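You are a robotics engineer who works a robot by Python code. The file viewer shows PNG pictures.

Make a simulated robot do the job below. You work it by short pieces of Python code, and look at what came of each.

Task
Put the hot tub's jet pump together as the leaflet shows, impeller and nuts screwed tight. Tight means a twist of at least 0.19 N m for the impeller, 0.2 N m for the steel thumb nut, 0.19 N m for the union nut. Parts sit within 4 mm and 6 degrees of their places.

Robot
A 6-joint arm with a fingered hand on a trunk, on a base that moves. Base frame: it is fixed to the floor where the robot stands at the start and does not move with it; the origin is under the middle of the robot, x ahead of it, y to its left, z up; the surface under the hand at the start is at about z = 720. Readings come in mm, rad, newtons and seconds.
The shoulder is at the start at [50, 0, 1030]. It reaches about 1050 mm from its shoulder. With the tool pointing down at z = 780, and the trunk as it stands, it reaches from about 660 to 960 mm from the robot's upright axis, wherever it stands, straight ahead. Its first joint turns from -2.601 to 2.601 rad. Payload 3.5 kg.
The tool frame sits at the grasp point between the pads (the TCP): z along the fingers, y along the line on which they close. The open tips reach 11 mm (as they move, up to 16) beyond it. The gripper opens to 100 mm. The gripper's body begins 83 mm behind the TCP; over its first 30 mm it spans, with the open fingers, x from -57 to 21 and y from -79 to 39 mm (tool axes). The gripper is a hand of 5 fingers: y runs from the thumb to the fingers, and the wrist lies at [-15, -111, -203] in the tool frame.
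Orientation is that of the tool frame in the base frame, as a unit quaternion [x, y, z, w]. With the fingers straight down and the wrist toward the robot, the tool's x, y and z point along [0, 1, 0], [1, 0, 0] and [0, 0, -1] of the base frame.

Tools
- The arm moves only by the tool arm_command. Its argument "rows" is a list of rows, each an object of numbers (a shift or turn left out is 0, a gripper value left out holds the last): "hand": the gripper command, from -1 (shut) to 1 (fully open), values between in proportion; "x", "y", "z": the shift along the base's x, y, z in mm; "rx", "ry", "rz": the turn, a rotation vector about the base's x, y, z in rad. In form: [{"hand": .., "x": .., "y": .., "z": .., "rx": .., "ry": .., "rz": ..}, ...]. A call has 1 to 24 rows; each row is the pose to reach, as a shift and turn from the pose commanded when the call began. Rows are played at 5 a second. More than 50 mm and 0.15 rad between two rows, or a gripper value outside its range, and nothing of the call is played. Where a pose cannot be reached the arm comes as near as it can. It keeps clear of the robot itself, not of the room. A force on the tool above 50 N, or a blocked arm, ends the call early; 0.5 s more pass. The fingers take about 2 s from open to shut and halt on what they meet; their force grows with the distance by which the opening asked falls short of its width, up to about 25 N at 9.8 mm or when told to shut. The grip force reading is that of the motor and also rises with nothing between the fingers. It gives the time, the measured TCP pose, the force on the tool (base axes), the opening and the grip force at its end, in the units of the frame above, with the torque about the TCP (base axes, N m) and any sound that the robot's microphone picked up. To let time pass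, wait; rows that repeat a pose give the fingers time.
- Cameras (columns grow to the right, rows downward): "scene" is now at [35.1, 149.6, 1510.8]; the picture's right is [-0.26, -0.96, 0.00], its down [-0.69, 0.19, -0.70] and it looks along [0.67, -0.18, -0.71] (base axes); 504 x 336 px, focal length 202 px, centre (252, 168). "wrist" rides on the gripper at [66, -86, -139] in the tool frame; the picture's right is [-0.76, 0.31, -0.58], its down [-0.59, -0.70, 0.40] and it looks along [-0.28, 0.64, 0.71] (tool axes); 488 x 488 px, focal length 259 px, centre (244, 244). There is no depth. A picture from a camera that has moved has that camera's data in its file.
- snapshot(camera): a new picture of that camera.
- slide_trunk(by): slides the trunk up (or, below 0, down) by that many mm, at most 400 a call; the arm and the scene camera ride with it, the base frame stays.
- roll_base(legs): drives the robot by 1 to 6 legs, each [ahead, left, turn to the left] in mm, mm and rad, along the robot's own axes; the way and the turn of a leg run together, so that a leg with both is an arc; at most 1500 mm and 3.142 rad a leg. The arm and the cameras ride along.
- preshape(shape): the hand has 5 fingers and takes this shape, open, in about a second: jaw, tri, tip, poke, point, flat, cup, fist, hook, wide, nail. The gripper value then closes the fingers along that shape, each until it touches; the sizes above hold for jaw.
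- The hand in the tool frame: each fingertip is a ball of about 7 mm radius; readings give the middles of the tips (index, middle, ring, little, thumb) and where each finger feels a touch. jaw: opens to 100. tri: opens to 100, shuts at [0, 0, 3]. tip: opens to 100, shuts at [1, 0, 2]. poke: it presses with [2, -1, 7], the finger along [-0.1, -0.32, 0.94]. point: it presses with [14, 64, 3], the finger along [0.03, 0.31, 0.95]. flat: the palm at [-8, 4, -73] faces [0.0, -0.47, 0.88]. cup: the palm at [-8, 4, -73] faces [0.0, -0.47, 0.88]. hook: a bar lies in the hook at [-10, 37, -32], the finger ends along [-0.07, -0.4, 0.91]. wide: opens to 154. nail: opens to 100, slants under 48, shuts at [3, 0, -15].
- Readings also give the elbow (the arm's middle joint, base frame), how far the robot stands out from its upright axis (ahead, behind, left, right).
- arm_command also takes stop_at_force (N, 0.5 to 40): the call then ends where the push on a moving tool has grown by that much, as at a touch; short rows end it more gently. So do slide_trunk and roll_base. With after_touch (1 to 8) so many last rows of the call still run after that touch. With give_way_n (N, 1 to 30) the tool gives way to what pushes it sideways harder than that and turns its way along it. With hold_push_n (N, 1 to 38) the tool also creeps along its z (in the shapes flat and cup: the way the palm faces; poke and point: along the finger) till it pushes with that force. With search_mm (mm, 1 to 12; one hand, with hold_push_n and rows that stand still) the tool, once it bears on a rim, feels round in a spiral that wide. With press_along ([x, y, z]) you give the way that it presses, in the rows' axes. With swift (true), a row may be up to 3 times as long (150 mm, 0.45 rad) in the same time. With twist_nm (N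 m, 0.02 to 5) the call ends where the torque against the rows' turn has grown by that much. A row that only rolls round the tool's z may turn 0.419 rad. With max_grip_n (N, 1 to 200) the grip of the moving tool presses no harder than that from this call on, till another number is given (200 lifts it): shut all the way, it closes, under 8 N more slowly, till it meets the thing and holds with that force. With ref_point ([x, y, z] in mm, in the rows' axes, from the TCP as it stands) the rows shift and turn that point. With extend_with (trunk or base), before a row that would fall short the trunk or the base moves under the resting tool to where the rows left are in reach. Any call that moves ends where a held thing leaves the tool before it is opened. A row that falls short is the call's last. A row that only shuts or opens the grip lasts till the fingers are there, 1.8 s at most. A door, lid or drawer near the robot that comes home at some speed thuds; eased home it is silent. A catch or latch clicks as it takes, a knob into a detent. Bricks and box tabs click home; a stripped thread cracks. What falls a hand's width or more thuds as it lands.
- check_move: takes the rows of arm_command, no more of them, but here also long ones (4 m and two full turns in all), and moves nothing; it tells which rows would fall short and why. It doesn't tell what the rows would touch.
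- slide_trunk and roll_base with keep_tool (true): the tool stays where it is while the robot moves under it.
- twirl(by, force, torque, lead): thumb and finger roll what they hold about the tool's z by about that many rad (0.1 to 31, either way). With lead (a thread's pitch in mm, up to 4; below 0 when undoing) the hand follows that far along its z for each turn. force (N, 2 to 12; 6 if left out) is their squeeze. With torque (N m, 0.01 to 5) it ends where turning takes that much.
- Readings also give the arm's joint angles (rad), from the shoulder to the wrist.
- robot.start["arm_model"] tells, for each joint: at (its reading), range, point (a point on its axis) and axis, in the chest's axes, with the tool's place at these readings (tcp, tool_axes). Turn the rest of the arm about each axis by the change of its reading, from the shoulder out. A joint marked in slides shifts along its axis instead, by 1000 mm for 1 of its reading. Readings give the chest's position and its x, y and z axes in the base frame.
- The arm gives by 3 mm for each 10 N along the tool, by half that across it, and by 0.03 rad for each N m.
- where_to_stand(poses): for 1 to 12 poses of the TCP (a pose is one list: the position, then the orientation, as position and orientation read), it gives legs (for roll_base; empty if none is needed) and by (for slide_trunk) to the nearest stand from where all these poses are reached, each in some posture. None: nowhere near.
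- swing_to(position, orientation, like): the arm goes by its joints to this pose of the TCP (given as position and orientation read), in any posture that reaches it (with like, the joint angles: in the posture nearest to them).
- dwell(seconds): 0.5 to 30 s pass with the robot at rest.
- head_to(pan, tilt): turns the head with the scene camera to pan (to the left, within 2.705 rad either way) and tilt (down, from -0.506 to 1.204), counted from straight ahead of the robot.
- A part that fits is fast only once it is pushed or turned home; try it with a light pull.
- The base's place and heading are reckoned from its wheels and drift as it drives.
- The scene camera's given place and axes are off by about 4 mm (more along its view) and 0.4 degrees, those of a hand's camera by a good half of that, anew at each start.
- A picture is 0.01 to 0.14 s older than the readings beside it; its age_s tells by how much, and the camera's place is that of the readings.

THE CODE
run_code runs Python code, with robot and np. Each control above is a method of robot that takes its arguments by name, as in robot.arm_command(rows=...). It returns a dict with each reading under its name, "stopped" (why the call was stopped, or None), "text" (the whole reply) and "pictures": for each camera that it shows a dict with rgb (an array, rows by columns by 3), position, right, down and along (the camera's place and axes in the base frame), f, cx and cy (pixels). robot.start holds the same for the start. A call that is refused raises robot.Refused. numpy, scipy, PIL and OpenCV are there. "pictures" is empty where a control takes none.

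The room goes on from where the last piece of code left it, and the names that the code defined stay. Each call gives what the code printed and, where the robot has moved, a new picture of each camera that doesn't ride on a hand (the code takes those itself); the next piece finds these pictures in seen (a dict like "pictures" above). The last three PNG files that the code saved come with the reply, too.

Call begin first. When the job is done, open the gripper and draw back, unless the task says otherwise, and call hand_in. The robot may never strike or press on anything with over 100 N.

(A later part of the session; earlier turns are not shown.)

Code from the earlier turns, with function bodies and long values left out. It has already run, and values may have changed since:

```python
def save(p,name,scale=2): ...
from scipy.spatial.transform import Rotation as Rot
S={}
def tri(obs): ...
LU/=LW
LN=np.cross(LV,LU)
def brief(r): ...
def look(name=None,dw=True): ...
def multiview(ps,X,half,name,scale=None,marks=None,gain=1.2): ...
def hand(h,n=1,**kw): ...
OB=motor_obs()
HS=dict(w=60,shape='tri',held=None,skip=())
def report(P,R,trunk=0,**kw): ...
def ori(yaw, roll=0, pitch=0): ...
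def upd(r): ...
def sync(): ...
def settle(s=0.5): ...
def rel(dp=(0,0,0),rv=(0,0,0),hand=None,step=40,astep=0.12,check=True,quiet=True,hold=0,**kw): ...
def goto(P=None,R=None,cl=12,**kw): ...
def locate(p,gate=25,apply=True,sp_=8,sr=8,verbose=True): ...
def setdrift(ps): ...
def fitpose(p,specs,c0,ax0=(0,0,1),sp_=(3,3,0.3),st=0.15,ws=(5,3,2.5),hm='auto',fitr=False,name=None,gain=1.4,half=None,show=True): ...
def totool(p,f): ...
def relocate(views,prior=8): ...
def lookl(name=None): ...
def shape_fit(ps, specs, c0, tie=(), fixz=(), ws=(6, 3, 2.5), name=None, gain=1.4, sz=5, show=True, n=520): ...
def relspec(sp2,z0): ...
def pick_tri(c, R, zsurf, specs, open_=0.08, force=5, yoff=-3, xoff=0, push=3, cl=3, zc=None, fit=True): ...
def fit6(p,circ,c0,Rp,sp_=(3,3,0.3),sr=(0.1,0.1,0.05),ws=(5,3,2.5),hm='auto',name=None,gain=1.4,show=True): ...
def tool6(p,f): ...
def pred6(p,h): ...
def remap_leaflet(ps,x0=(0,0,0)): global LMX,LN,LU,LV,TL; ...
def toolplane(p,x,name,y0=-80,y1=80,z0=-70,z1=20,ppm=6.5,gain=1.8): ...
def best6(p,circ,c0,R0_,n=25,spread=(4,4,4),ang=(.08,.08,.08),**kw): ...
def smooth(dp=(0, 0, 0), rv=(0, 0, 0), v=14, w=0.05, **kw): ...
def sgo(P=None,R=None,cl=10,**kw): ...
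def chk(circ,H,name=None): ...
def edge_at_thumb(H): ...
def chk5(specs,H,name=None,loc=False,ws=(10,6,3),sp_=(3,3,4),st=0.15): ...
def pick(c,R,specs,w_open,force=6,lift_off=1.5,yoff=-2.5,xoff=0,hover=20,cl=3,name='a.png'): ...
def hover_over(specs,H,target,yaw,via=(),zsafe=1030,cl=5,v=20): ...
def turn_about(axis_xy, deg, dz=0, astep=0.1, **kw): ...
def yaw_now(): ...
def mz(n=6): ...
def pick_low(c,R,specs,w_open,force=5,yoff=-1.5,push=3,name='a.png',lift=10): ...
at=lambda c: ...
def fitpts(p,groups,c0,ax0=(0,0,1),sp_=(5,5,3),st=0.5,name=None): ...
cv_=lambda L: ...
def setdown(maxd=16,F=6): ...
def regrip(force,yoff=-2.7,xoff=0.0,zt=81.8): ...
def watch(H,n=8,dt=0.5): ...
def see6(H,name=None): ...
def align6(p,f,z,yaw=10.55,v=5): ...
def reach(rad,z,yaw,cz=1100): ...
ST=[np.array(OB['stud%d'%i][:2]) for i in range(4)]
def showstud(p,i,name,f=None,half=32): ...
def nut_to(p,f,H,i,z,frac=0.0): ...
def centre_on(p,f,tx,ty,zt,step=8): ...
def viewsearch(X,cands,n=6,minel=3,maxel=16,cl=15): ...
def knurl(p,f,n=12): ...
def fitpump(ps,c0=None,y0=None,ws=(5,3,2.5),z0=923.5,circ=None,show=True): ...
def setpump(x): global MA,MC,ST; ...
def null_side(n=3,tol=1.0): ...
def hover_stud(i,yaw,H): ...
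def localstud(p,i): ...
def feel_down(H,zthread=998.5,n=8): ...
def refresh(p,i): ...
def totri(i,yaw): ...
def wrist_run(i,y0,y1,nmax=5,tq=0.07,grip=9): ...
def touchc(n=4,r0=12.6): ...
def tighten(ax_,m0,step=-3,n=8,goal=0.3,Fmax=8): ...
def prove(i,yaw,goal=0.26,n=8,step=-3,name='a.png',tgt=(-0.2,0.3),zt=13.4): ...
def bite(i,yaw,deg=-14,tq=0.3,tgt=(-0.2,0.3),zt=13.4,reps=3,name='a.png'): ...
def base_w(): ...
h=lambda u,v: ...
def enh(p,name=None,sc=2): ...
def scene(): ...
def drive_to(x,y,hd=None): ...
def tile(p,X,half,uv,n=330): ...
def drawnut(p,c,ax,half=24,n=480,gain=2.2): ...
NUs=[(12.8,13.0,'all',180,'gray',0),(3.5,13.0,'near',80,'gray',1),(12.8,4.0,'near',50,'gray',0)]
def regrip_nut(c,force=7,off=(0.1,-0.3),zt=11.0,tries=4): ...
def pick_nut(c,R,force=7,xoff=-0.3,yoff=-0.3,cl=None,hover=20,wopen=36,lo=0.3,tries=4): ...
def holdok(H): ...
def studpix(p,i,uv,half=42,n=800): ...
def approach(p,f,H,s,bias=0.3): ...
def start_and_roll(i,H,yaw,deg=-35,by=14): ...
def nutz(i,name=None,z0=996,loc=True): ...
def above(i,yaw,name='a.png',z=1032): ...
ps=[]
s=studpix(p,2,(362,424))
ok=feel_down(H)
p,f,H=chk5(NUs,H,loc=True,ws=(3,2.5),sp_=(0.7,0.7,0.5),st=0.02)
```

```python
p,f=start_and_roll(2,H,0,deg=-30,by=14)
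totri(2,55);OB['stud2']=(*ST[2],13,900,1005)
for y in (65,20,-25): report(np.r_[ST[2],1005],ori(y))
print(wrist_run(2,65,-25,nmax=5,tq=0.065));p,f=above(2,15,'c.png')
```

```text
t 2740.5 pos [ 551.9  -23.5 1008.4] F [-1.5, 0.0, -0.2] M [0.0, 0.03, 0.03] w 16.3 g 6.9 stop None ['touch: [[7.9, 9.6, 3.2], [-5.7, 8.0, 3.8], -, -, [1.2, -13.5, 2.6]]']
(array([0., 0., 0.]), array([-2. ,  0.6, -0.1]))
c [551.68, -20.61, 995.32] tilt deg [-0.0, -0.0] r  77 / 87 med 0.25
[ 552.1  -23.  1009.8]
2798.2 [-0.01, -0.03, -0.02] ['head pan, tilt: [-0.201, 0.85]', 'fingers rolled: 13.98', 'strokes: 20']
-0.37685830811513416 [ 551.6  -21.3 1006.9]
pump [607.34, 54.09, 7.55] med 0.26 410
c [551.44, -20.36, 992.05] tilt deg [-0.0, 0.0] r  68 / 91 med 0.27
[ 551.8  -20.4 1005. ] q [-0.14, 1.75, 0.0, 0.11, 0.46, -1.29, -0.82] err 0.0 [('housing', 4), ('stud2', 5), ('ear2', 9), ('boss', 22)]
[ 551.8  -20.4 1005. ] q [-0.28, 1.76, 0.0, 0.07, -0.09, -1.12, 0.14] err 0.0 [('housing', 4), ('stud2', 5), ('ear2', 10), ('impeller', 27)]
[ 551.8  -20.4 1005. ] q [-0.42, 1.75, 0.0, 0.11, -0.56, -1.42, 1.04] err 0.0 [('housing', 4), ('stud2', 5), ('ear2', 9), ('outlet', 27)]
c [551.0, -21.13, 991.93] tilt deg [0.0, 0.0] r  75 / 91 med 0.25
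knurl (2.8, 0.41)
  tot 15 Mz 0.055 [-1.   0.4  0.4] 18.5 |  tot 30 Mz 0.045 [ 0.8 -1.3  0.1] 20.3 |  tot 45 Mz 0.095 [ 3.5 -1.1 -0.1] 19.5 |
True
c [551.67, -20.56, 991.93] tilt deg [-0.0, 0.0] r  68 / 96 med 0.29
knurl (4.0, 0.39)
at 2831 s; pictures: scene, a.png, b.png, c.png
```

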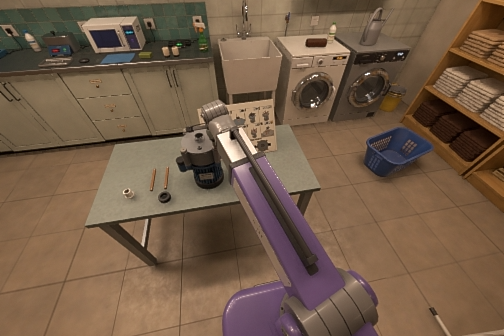

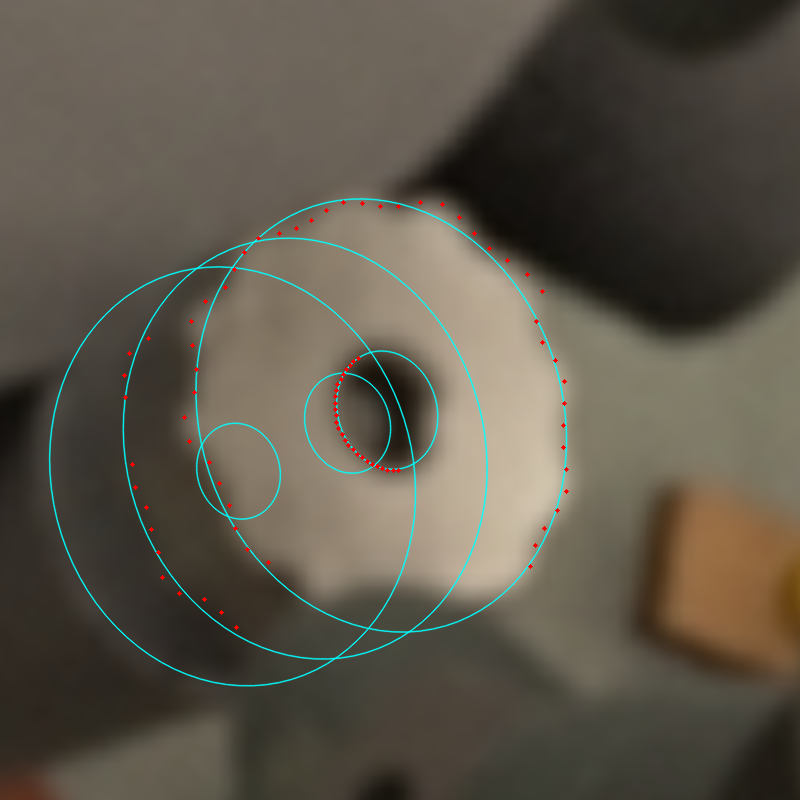

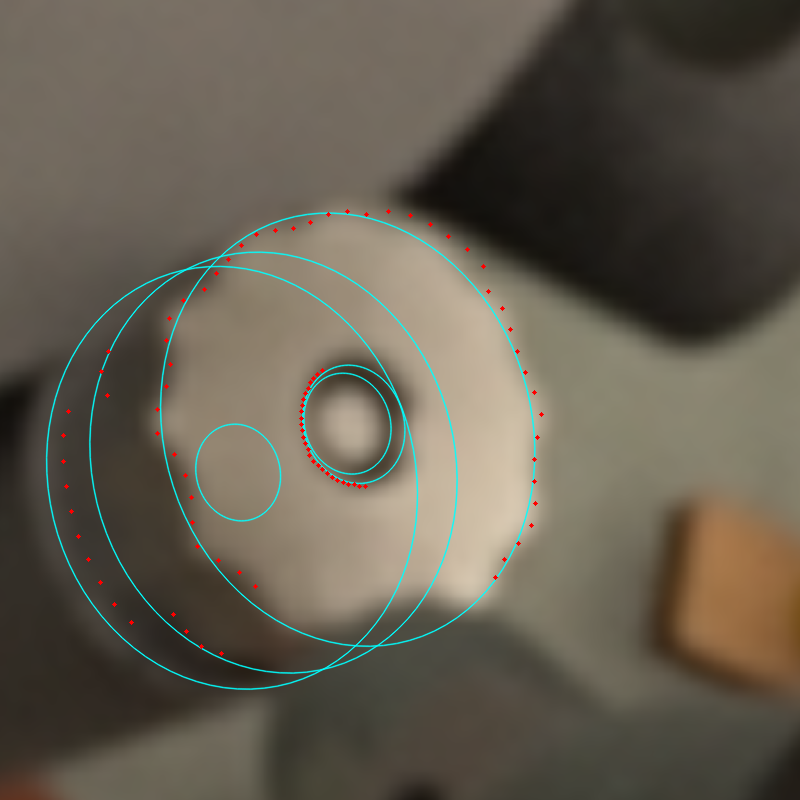

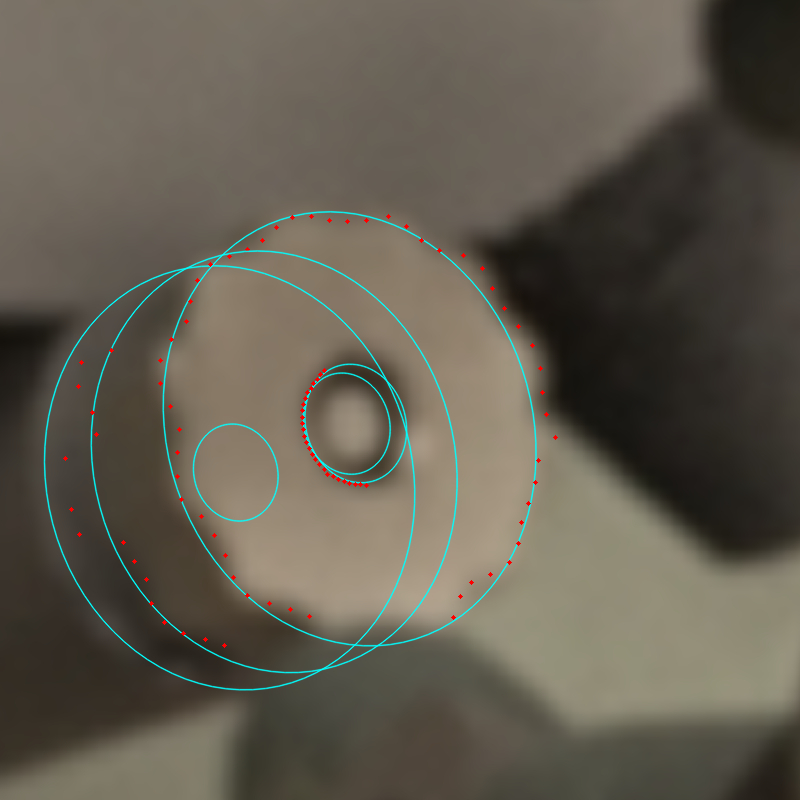

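```python
b=bite(2,20,deg=-25,reps=5,tq=0.33,zt=13.0)
b=bite(2,20,deg=-20,reps=3,tq=0.33,zt=13.0)
```

```text
c [551.54, -20.46, 992.01] tilt deg [-0.0, -0.0] r  65 / 95 med 0.38
knurl (3.3, 0.47)
grip [ 3.  -1.6 -0. ] 14.5 24.8
grip [-1.3 -1.3 -0.1] 15.8 24.8
   end Mz 0.125 static 0.120 turn -24.4 None [ 2.8 -1.9 -0.2] 15.4
grip [-4.9  2.3 -0.2] 14.0 24.7
grip [-4.2  3.2  0.2] 14.7 24.8
grip [ 0.3  2.8 -0.4] 13.2 25.2
   end Mz 0.125 static 0.095 turn -24.4 None [-1.6 -2.2 -0.1] 11.2
grip [-0.5 -0.8 -0.2] 18.8 17.7
   end Mz 0.155 static 0.125 turn -24.9 None [ 2.3 -1.2 -0.2] 14.7
grip [-0.2 -1.   0.1] 20.0 17.3
   end Mz 0.165 static 0.170 turn -24.7 None [4.2 0.7 0.1] 15.9
grip [-1.2  0.   0. ] 18.2 17.6
   end Mz 0.215 static 0.080 turn -25.0 None [ 0.4 -0.  -0.1] 12.3
c [551.57, -20.48, 992.0] tilt deg [-0.0, 0.0] r  63 / 93 med 0.44
knurl (22.8, 0.56)
best static 0.170  turned 10.5
c [551.72, -20.56, 991.95] tilt deg [-0.0, 0.0] r  64 / 92 med 0.35
knurl (23.1, 0.57)
grip [0.1 3.8 0.3] 13.1 24.5
grip [-1.1  0.4  0.1] 16.2 17.6
   end Mz 0.240 static 0.225 turn -19.8 None [ 3.1 -0.2 -0.1] 14.9
grip [-1.   0.4 -0.2] 17.3 20.7
   end Mz 0.180 static 0.100 turn -19.9 None [-3.7  1.1  0.1] 14.8
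grip [-0.2 -0.9  0. ] 17.2 17.0
   end Mz 0.300 static 0.260 turn -19.6 None [ 3.6 -2.8 -0.1] 15.8
c [551.81, -20.51, 991.95] tilt deg [-0.0, 0.0] r  68 / 93 med 0.32
knurl (15.2, 0.44)
best static 0.260  turned 7.9
at 2963 s; pictures: scene, a.png
```

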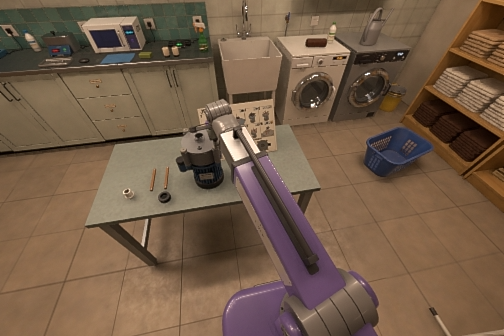

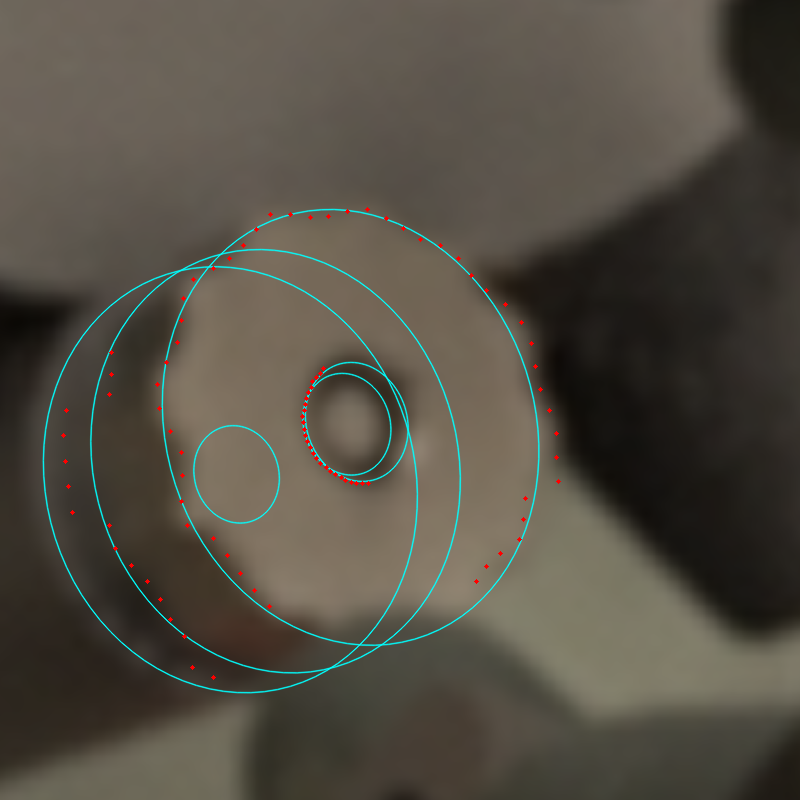

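```python
goto(np.r_[ST[2],1075],ori(15),cl=4);goto([600,20,1085],ori(0),cl=4);p=lookl();x=fitpump([p]);setpump(x)
for i,y in ((0,25),(1,15),(3,25)):
    print('--- nut',i);goto([*S['cp'][:2],1075],cl=4);goto(np.r_[ST[i],1075],ori(y),cl=4);bite(i,y,deg=-18,reps=3,tq=0.33,zt=13.0)
```

```text
pump [607.57, 53.9, 7.53] med 0.38 400
--- nut 0
c [662.74, 128.13, 991.98] tilt deg [-0.0, 0.0] r  70 / 91 med 0.25
knurl (16.6, 0.42)
grip [ 1.3 -0.6 -0. ] 17.9 17.6
   end Mz 0.155 static 0.180 turn -17.5 None [ 3.  -0.1 -0.5] 16.6
grip [-0.3  0.4 -0.2] 18.9 17.6
   end Mz 0.185 static 0.195 turn -17.7 None [ 0.8 -2.7  0. ] 16.0
grip [-0.4  0.8 -0.3] 16.3 17.4
   end Mz 0.125 static 0.190 turn -17.9 None [ 2.1  1.6 -0.1] 14.0
c [662.59, 127.51, 992.0] tilt deg [-0.0, 0.0] r  76 / 94 med 0.25
knurl (16.3, 0.34)
best static 0.195  turned 0.3
--- nut 1
c [681.82, -2.18, 991.97] tilt deg [0.0, -0.0] r  83 / 100 med 0.25
knurl (13.7, 0.26)
grip [10.1  2.5 -6.4] 0.0 25.2
grip [ 6.3 14.2 -3.2] 0.0 24.9
grip [ 1.9 12.4 -0.2] 0.0 25.1
grip [ 3.2 12.  -2.2] 0.0 25.1
grip [ 6.2  2.3 -3.3] 0.0 24.5
grip [10.8  8.8 -0.3] 0.1 25.1
c [679.88, -1.02, 991.94] tilt deg [-0.0, 0.0] r  36 / 89 med 1.24
knurl (20.5, 0.14)
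best static 0.000  turned 23.2
--- nut 3
c [535.9, 111.17, 992.09] tilt deg [-0.0, 0.0] r  83 / 96 med 0.27
knurl (11.2, 0.46)
grip [-5.4  2.5  0.2] 13.7 24.8
grip [ 0.4  0.4 -0.2] 16.7 17.7
   end Mz 0.083 static 0.233 turn -18.0 None [4.9 0.2 0.3] 14.0
grip [-3.1 -0.3  0.1] 15.3 25.0
grip [ 0.8  0.4 -0.1] 15.4 25.2
   end Mz 0.083 static -0.012 turn -17.8 None [-0.  -1.5 -0. ] 14.5
grip [ 0.4 -1.1  0.5] 18.0 17.1
   end Mz 0.133 static 0.093 turn -18.0 None [ 2.4  0.9 -0.2] 15.1
c [536.77, 111.15, 992.07] tilt deg [0.0, -0.0] r  83 / 98 med 0.31
knurl (10.1, 0.41)
best static 0.233  turned 1.1
at 3135 s; pictures: scene, a.png
```

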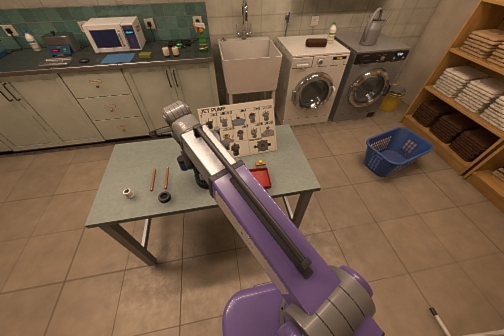

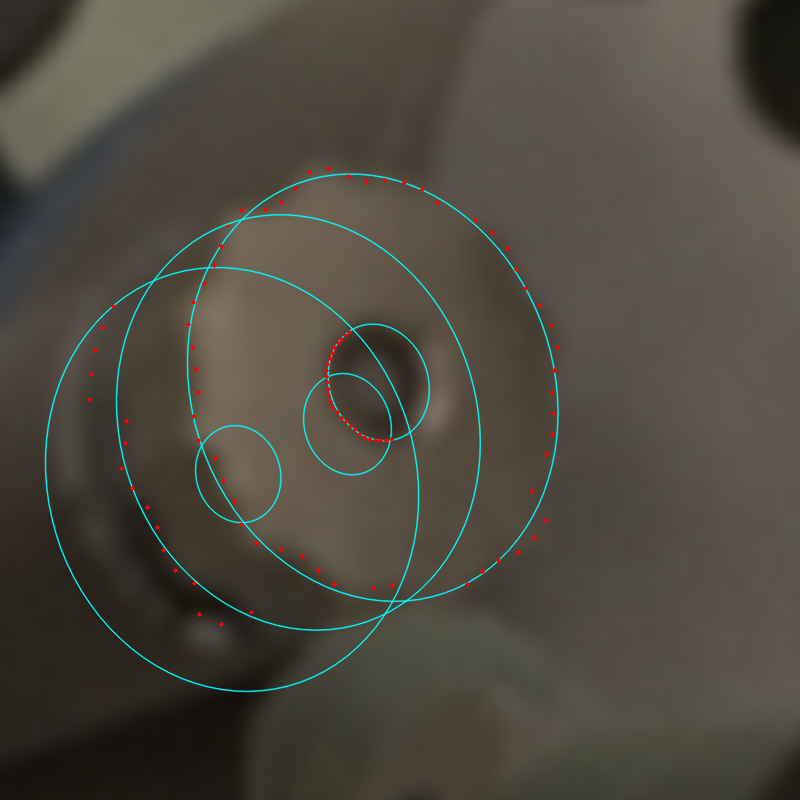

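```python
goto([*S['cp'][:2],1075],cl=4);goto([600,20,1085],ori(0),cl=4);p=lookl('b.png');x=fitpump([p],ws=(9,6,4,2.5));setpump(x)
goto(np.r_[ST[1],1075],ori(15),cl=4);p,f=above(1,15);save(p,'c.png')
```

```text
pump [606.44, 49.69, 2.98] med 0.37 401
c [675.98, -12.14, 992.07] tilt deg [-0.0, -0.0] r  73 / 93 med 0.26
knurl (10.2, 0.42)
at 3143 s; pictures: scene, b.png, a.png, c.png
```

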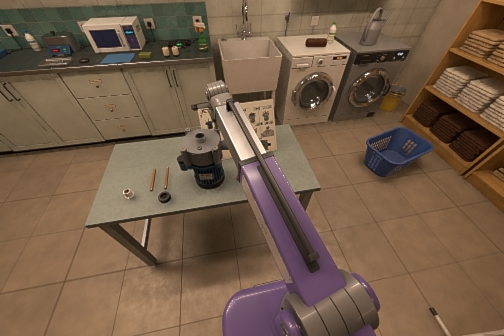

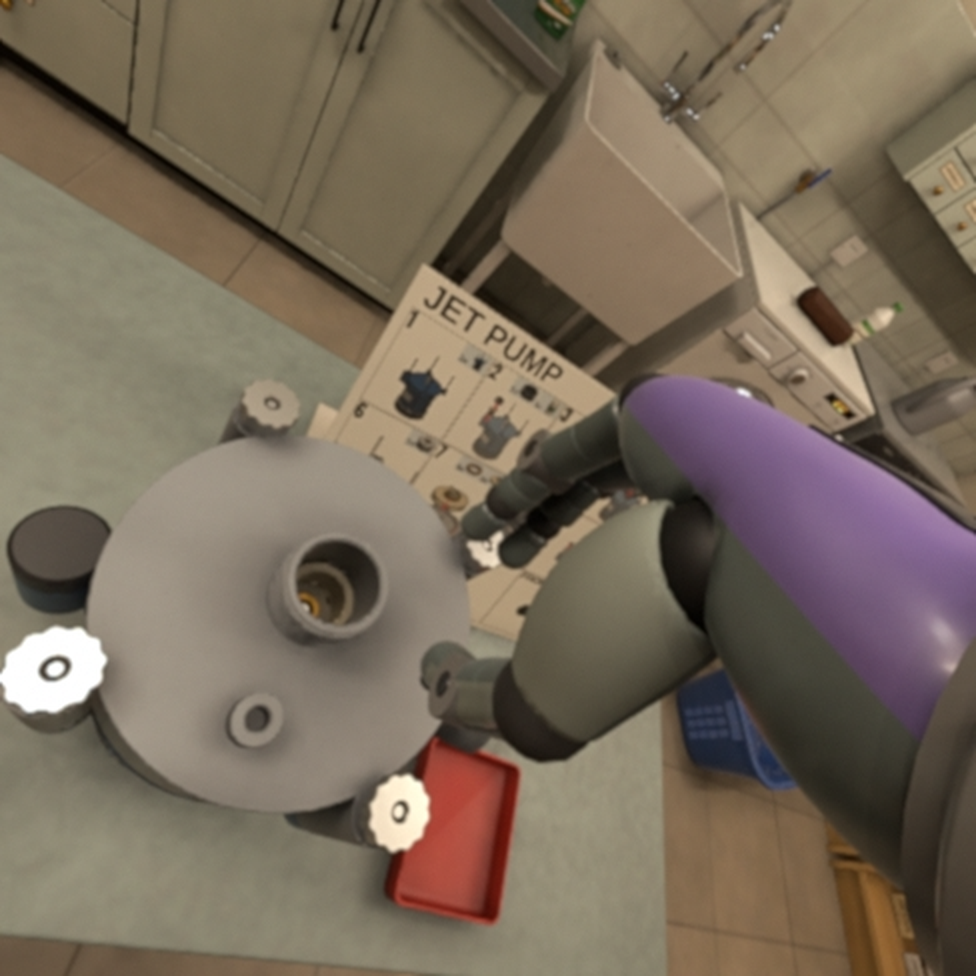

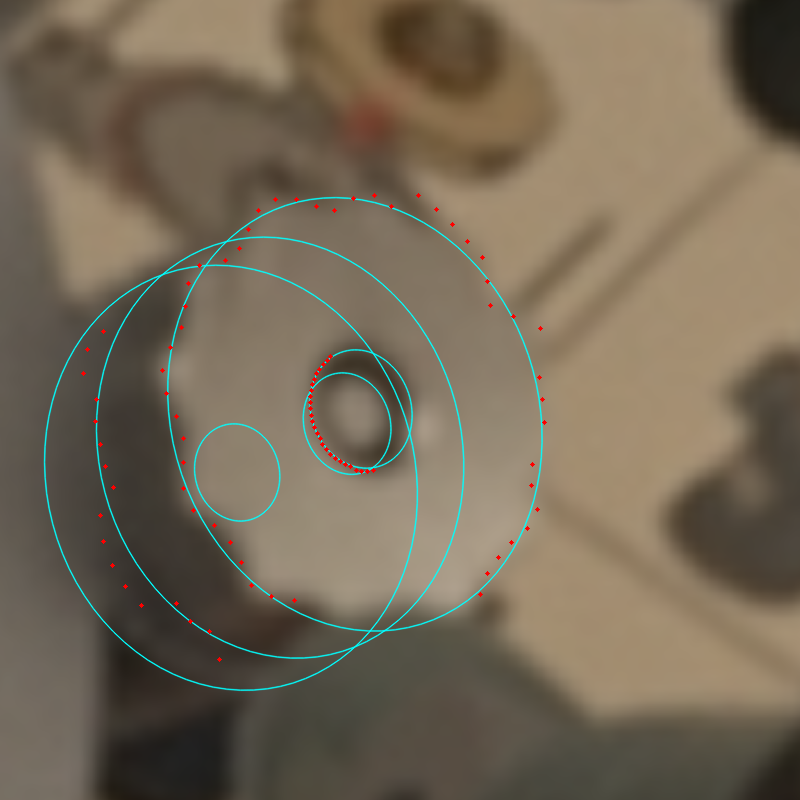

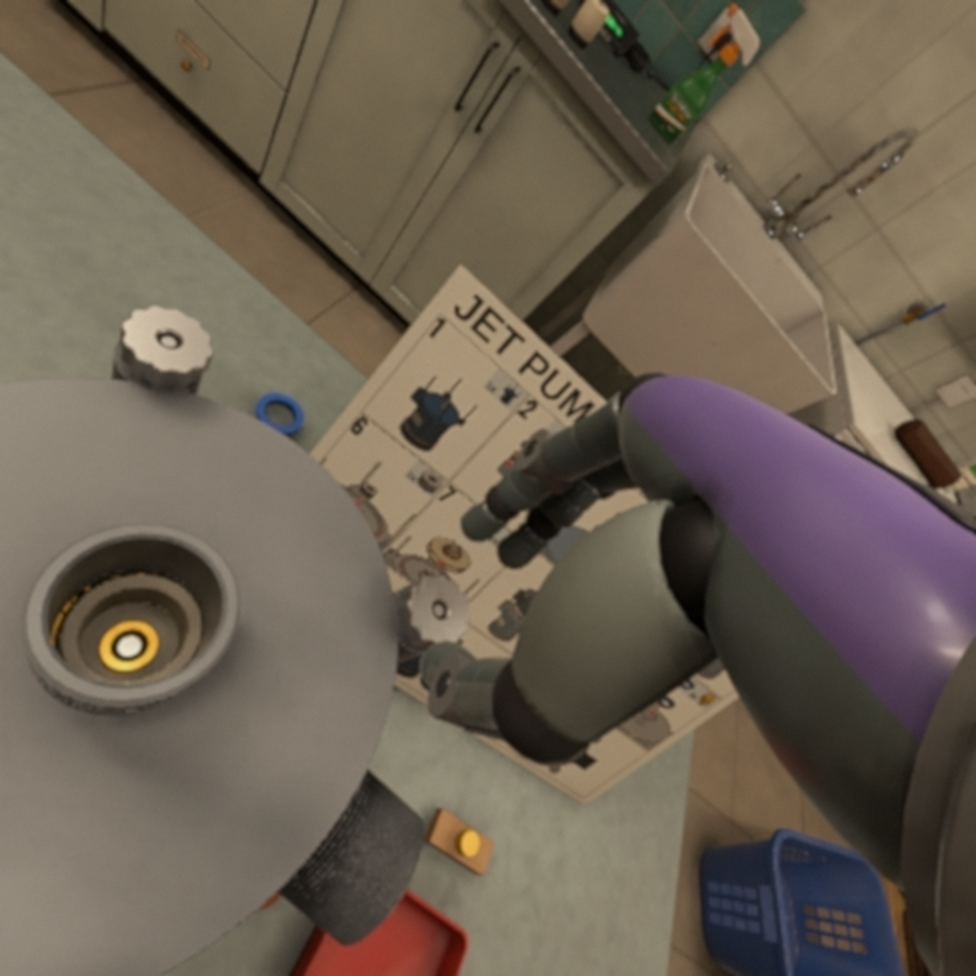

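```python
def prove(i,yaw,goal=0.24,n=6,step=-3,name='a.png',tgt=(-0.2,0.3),zt=13.0):
    p,f=above(i,yaw,None);k0=knurl(p,f)
    centre_on(p,f,*tgt,zt);m0=mz(6)[0];o=[0]
    hand(-1,4,max_grip_n=6);settle();t=touchc(3);print('light',None if t is None else t[0].round(1),S['r']['gripper_width'],S['r']['grip_force'])
    if t is not None and S['r']['gripper_width']>16 and abs(t[1][2,0])<1.5:
        hand(-1,4,max_grip_n=200);settle();F=S['cR'].inv().apply(mz(1)[1]);print('grip',F.round(1),S['r']['gripper_width'],S['r']['grip_force'])
        if abs(F[0])<3 and abs(F[1])<3.5 and S['r']['gripper_width']>13:
            o=tighten((S['cp']+S['cR'].apply([*tgt,0]))[:2],m0,n=n,goal=goal,step=step,Fmax=6)
    hand(-0.24,4,max_grip_n=200);settle();rel([0,0,26],step=8)
    p,f=above(i,yaw,name);k1=knurl(p,f);print('peak %.3f  turned %.1f'%(max(o),(k0[0]-k1[0]+5)%30-5));return max(o)
ST[1]=f['c'][:2]
b=prove(1,-15)
if b<0.22: b=prove(1,-10)
```

```text
c [675.98, -11.93, 992.03] tilt deg [0.0, 0.0] r  67 / 95 med 0.48
knurl (9.5, 0.46)
light [-0.5  1.8 12.9] 20.7 4.8
grip [ 2.  -2.8 -0.8] 16.9 24.9
yaw -17.8 Mz 0.058 [ 2.9 -3.7 -0.4] 16.3 24.8 ['touch: [[5.9, 12.4, 4.5], [-8.9, 12.8, 3.1], -, -, [-1.2, -10.7, 3.4]]']
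yaw -20.8 Mz 0.075 [ 1.9 -3.6 -2. ] 16.7 24.8 ['touch: [[7.5, 10.1, 3.4], [-8.1, 13.5, 3.2], -, -, [-0.4, -11.3, 3.4]]']
yaw -23.6 Mz 0.195 [ 3.3 -1.9 -0.3] 16.9 24.9 ['touch: [[5.2, 11.9, 2.7], [-8.4, 13.4, 3.1], -, -, [-0.3, -9.6, 3.0]]']
yaw -26.9 Mz 0.122 [-1.7 -2.1 -0.2] 17.8 24.3 ['touch: [[7.8, 12.6, 3.2], [-6.9, 14.5, 4.0], -, -, [0.9, -9.9, 3.0]]']
yaw -29.7 Mz 0.208 [ 1.8 -3.6 -0.5] 16.6 25.7 ['touch: [[5.4, 13.1, 4.0], [-7.1, 14.1, 2.7], -, -, [-1.6, -9.6, 1.6]]']
yaw -32.8 Mz 0.225 [ 3.3 -4.6 -3.3] 16.6 24.8 ['touch: [[5.2, 12.7, 2.6], [-7.0, 14.4, 2.4], -, -, [0.2, -9.9, 2.1]]']
c [675.84, -11.92, 991.99] tilt deg [0.0, 0.0] r  62 / 95 med 0.51
knurl (4.5, 0.37)
peak 0.225  turned 5.0
at 3177 s; pictures: scene, a.png
```

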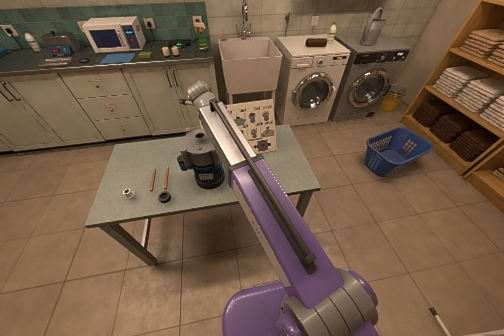

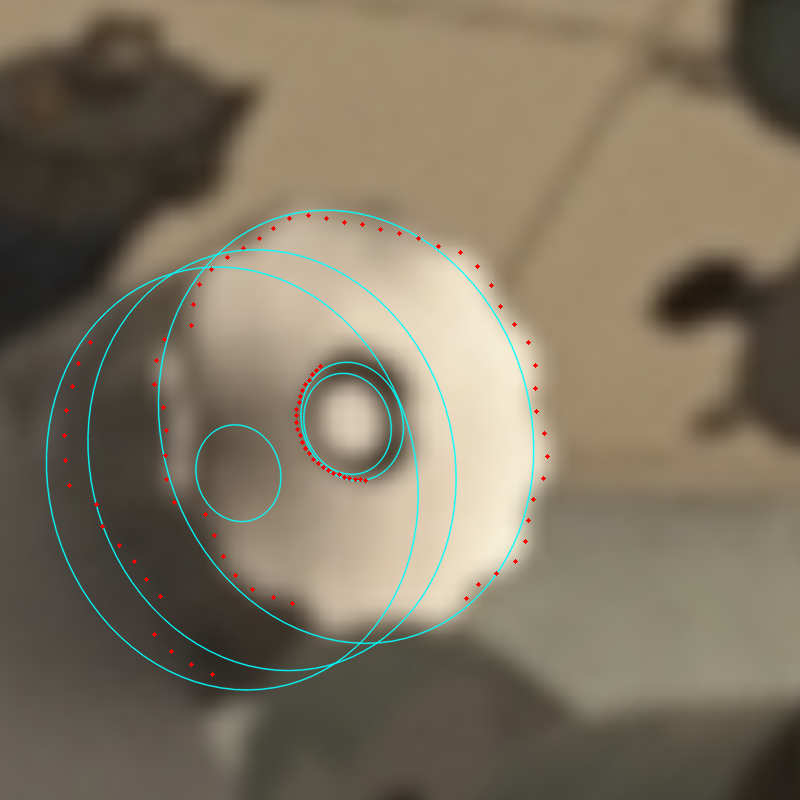

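```python
goto([*S['cp'][:2],1080],cl=4);goto([690,-230,1050],ori(0));LV=[]
for P,y,t in [([690,-250,810],10,0),([705,-230,785],-30,0),([670,-270,770],30,-30),([690,-265,780],55,0)]:
    R=ori(y)*Rot.from_rotvec([np.radians(t),0,0]);report(P,R)
    try: goto(P,R,cl=10);LV.append(look())
    except Exception as e: print(e)
PVs=LV;multiview(PVs,[708,-226,738],40,'a.png',gain=1.4)
```

```text
Traceback (most recent call last):
  File "code238", line 3, in <module>
    R=ori(y)*Rot.from_rotvec([np.radians(t),0,0]);report(P,R)
                                                  ~~~~~~^^^^^
  File "code30", line 47, in report
    q,e=ik(P,R,[-az,1.7,0,0.15,0,-1.2,0],chest);d=clear2(P,R,q,chest,**kw)
                                                  ~~~~~~^^^^^^^^^^^^^^^^^^
  File "code30", line 42, in clear2
    return dists(X,rad,h['skip'])
  File "code30", line 29, in dists
    Y=X-TL-WOFF;u=Y@LU;v=Y@LV;n=Y@LN
                         ~^~~
ValueError: matmul: Input operand 1 has a mismatch in its core dimension 0, with gufunc signature (n?,k),(k,m?)->(n?,m?) (size 0 is different from 3)
at 3181 s; pictures: scene
```

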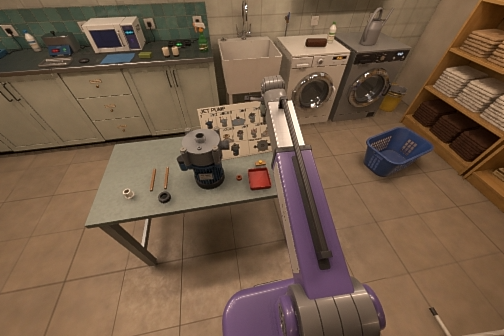

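```python
LV=np.cross(LU,LN);print(LV);PVs=[]
for P,y,t in [([690,-250,810],10,0),([705,-230,785],-30,0),([670,-270,770],30,-30),([690,-265,780],55,0)]:
    R=ori(y)*Rot.from_rotvec([np.radians(t),0,0]);report(P,R)
    try: goto(P,R,cl=10);PVs.append(look())
    except Exception as e: print(e)
multiview(PVs,[708,-226,738],40,'a.png',gain=1.4)
```

```text
[-0.5 -0.1 -0.9]
[ 690. -250.  810.] q [0.13, 1.43, 0.0, 0.14, 0.09, -0.79, -0.16] err 0.0 [('outlet', 94), ('leaflet', 102), ('housing', 139), ('plate', 141)]
[ 705. -230.  785.] q [-0.02, 1.4, 0.0, 0.18, -0.52, -0.95, 0.94] err 0.0 [('outlet', 39), ('leaflet', 74), ('ear1', 78), ('plate', 78)]
[ 670. -270.  770.] q [0.31, 1.2, 0.0, 0.1, 1.4, -0.59, -1.65] err 0.0 [('leaflet', 111), ('outlet', 196), ('body', 224), ('ear1', 226)]
[ 690. -265.  780.] q [0.26, 1.39, 0.0, 0.2, 0.61, -1.11, -1.22] err 0.0 [('leaflet', 91), ('outlet', 180), ('ear1', 203), ('body', 204)]
at 3193 s; pictures: scene, a.png
```

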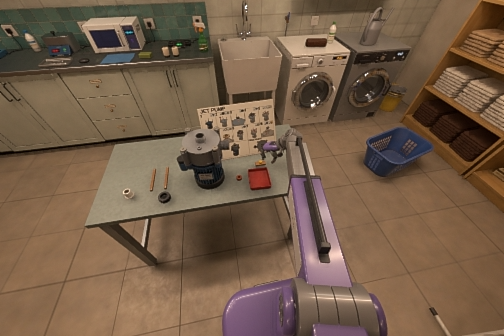

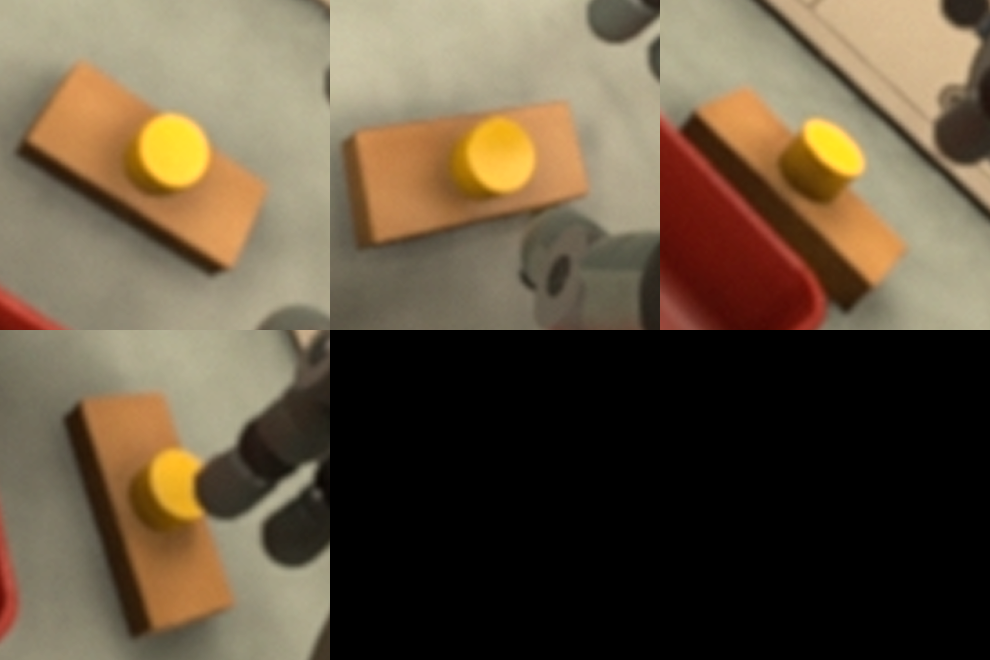

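```python
HS['skip']=()
X,e_=tri([(PVs[0],*tile(PVs[0],[708,-226,738],40,(173,151))),(PVs[1],*tile(PVs[1],[708,-226,738],40,(170,155))),(PVs[2],*tile(PVs[2],[708,-226,738],40,(173,146)))]);print(X,e_)
PG,sp=shape_fit(PVs,[(9,X[2],'far',90,'yel',-1),(9,X[2],'near',60,'gray',-1),(9,X[2]-10,'near',60,'yel',-1)],X,tie=[(0,1,'z'),(0,1,'r'),(0,2,'r')],ws=(4,2.5),name='a.png',gain=1.2)
for o in ([(0,83,62),(1,567-330,102-0)],):
    pass
for n_,o in dict(c1=[(0,25,143),(1,368-330,245),(3,83,402-330)],c2=[(0,83,62),(1,355-330,133),(3,163,394-330)],c3=[(0,268,187),(1,567-330,102),(3,233,605-330)],c4=[(0,230,267),(1,589-330,193),(3,150,631-330)]).items():
    print(n_,tri([(PVs[i],*tile(PVs[i],[708,-226,738],40,(u_,v_))) for i,u_,v_ in o]))
```

```text
[ 708.9 -224.6  742.3] [[-0.4, 0.2], [-0.3, -0.1], [0.6, 0.0]]
xy [710.2, -224.88] [(8.7, 742.3), (8.7, 742.3), (8.7, 735.7)] med 0.37 280
c1 (array([ 694.1, -202.4,  732. ]), [[1.9, -0.1], [-1.0, 0.6], [-0.8, -0.4]])
c2 (array([ 714.5, -199. ,  734.3]), [[0.9, 1.1], [-0.8, -0.6], [-0.2, -0.8]])
c3 (array([ 724.8, -248.5,  731.5]), [[-1.0, 0.3], [1.1, -1.5], [-0.6, -0.2]])
c4 (array([ 705., -253.,  729.]), [[-0.7, -0.1], [0.5, -0.3], [0.2, 0.2]])
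at 3193 s; pictures: a.png
```

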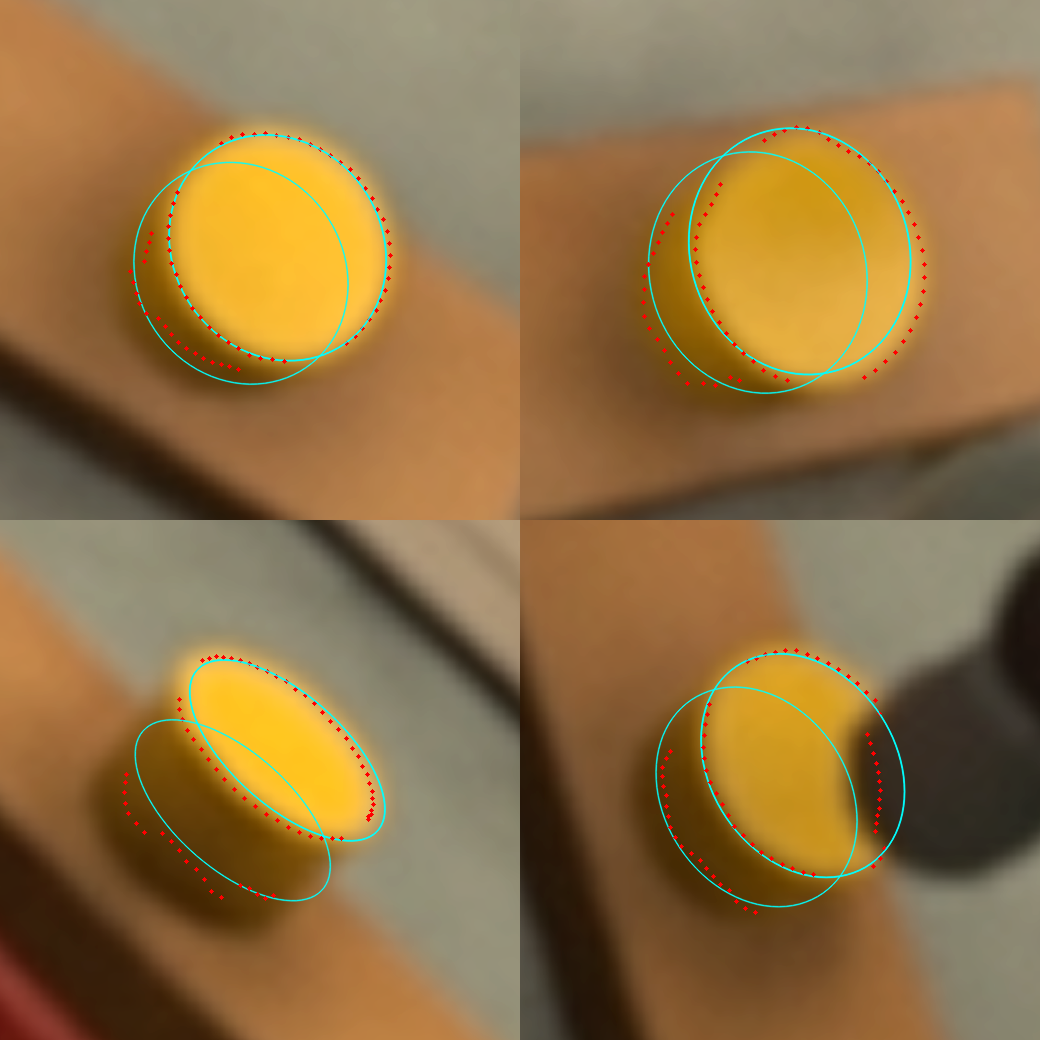

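```python
PLs=[(8.9,10,'far',100,'yel',-1),(8.7,10,'near',70,'gray',-1)]
R=ori(11);hand(-0.42,2,max_grip_n=200);HS['w']=30
goto([709.5,-224.8,790],R,cl=10);goto([709.5,-224.8,760],R,cl=10);p=look()
f=fitpose(p,PLs,[709.6,-224.8,732],sp_=(3,3,0.2),st=0.001,name='a.png',gain=1.2);h0=totool(p,f)[0];print(h0)
rel(S['cR'].apply([h0[0]+0.2,h0[1]+0.3,0]));r=rel([0,0,-(h0[2]-10.3)],step=1.5,stop_at_force=2);brief(r)
p=look('b.png');f=fitpose(p,PLs,f['c'],sp_=(3,3,0.1),st=0.001);print(totool(p,f)[0])
```

```text
c [709.75, -224.93, 731.99] tilt deg [0.0, 0.0] r  58 / 58 med 0.13
[-0.5  1.  25.2]
t 3202.1 pos [ 710.9 -224.   744.4] F [0.6, 0.5, 0.8] M [0.0, 0.02, -0.06] w 28.3 g 0.0 stop None []
c [709.55, -224.14, 731.98] tilt deg [0.0, 0.0] r  58 / 58 med 0.14
[-0.9 -0.6 12.2]
at 3203 s; pictures: scene, a.png, b.png
```

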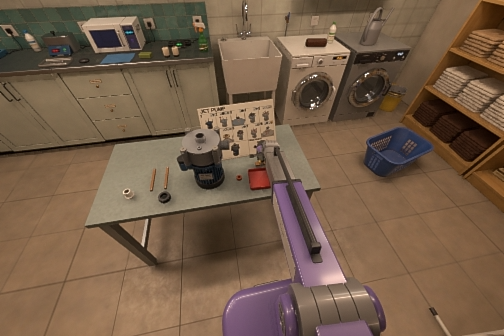

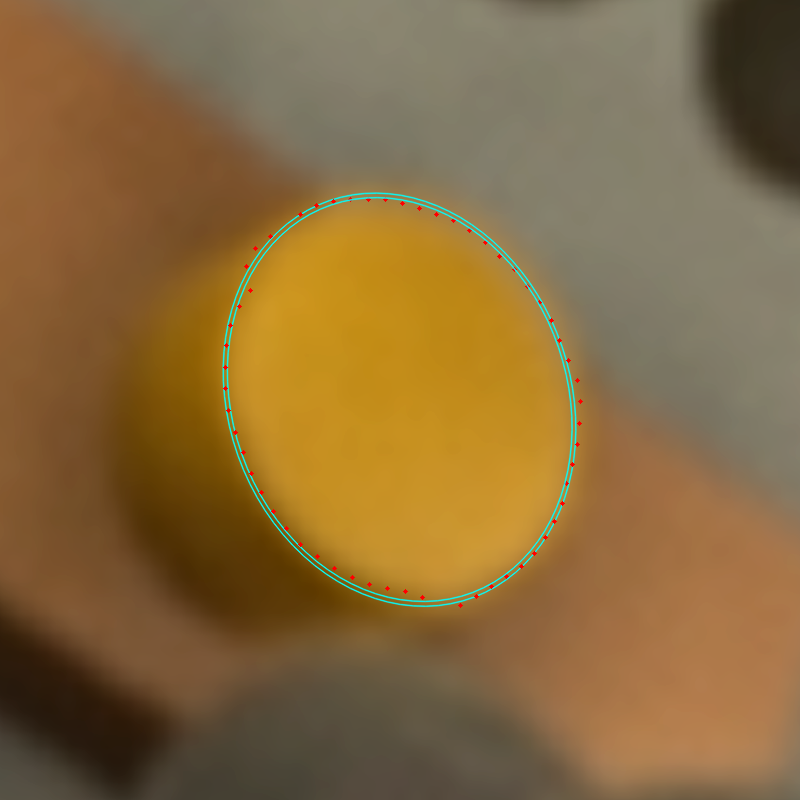

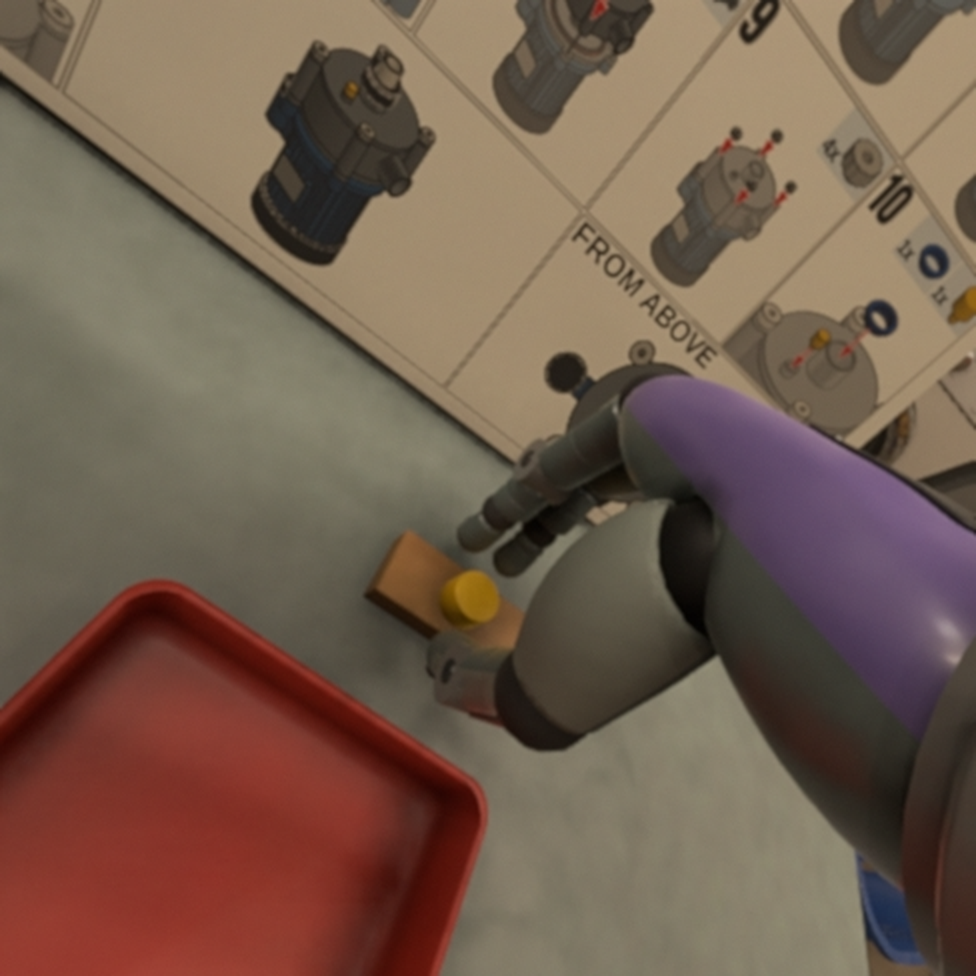

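```python
rel(S['cR'].apply([-0.5,0,0])+[0,0,-2.0],step=0.7,stop_at_force=2);p=look();f=fitpose(p,PLs,f['c'],sp_=(3,3,0.1),st=0.001);print(totool(p,f)[0],S['r']['position'])
hand(-1,5,max_grip_n=5);upd(robot.dwell(seconds=1));o=touchc(3);print(o,S['r']['gripper_width'],S['r']['grip_force'],S['r']['mean force'])
p=look();f=fitpose(p,PLs,f['c'],sp_=(3,3,0.1),st=0.01,name='a.png',gain=1.2);H=totool(p,f);print(H[0])
```

```text
c [710.18, -225.02, 731.98] tilt deg [0.0, 0.0] r  57 / 58 med 0.13
[-0.4  0.6 10.6] [ 709.6 -225.4  742.5]
(array([-2.8,  2.8,  9.8]), array([[ 5.1,  8.6,  3.4],
       [-6.2, 12. , 10.1],
       [-0.1, -6.7,  3.4]])) 10.9 5.0 [1.99, 1.65, 1.52]
c [712.08, -224.95, 731.98] tilt deg [0.0, 0.1] r  39 / 44 med 0.26
[-1.1  2.  11.2]
at 3209 s; pictures: scene, a.png
```

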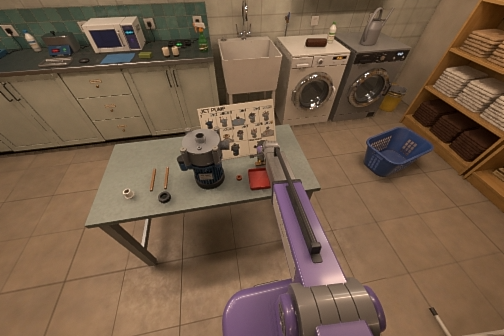

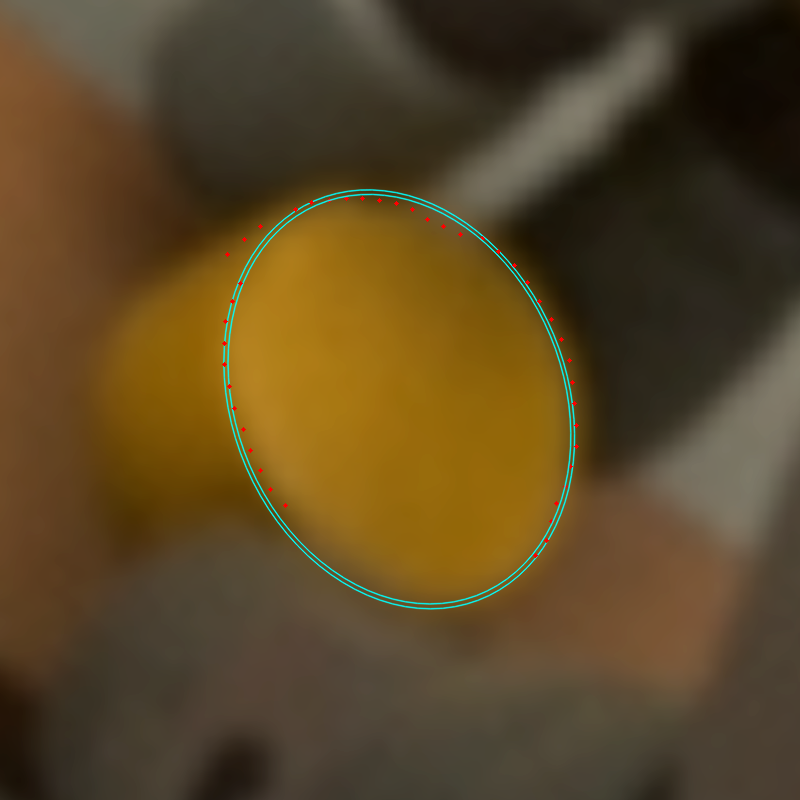

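```python
hand(-0.42,3);settle();p=look();f=fitpose(p,PLs,f['c'],sp_=(3,3,0.1),st=0.001);h0=totool(p,f)[0];print(h0)
rel(S['cR'].apply([h0[0]+0.3,h0[1]-0.8,0])+[0,0,1.0]);settle()
hand(-1,5,max_grip_n=5);upd(robot.dwell(seconds=1));o=touchc(3);print(o,S['r']['gripper_width'],S['r']['grip_force'],S['r']['mean force'])
p=look();f=fitpose(p,PLs,f['c'],sp_=(3,3,0.1),st=0.01,name='a.png',gain=1.2);H=totool(p,f);print(H[0])
```

```text
c [710.71, -224.98, 731.97] tilt deg [0.0, 0.0] r  58 / 58 med 0.13
[-0.7  0.7 10.7]
(array([0.3, 0.7, 8.8]), array([[ 5.9,  7.5,  3.2],
       [-5.9,  6.9,  3.7],
       [-0.3, -8.1,  3.1]])) 10.6 4.7 [0.35, -0.26, 0.46]
c [711.51, -224.7, 731.98] tilt deg [-0.1, 0.2] r  39 / 43 med 0.41
[-0.7  0.5 11.7]
at 3218 s; pictures: scene, a.png
```

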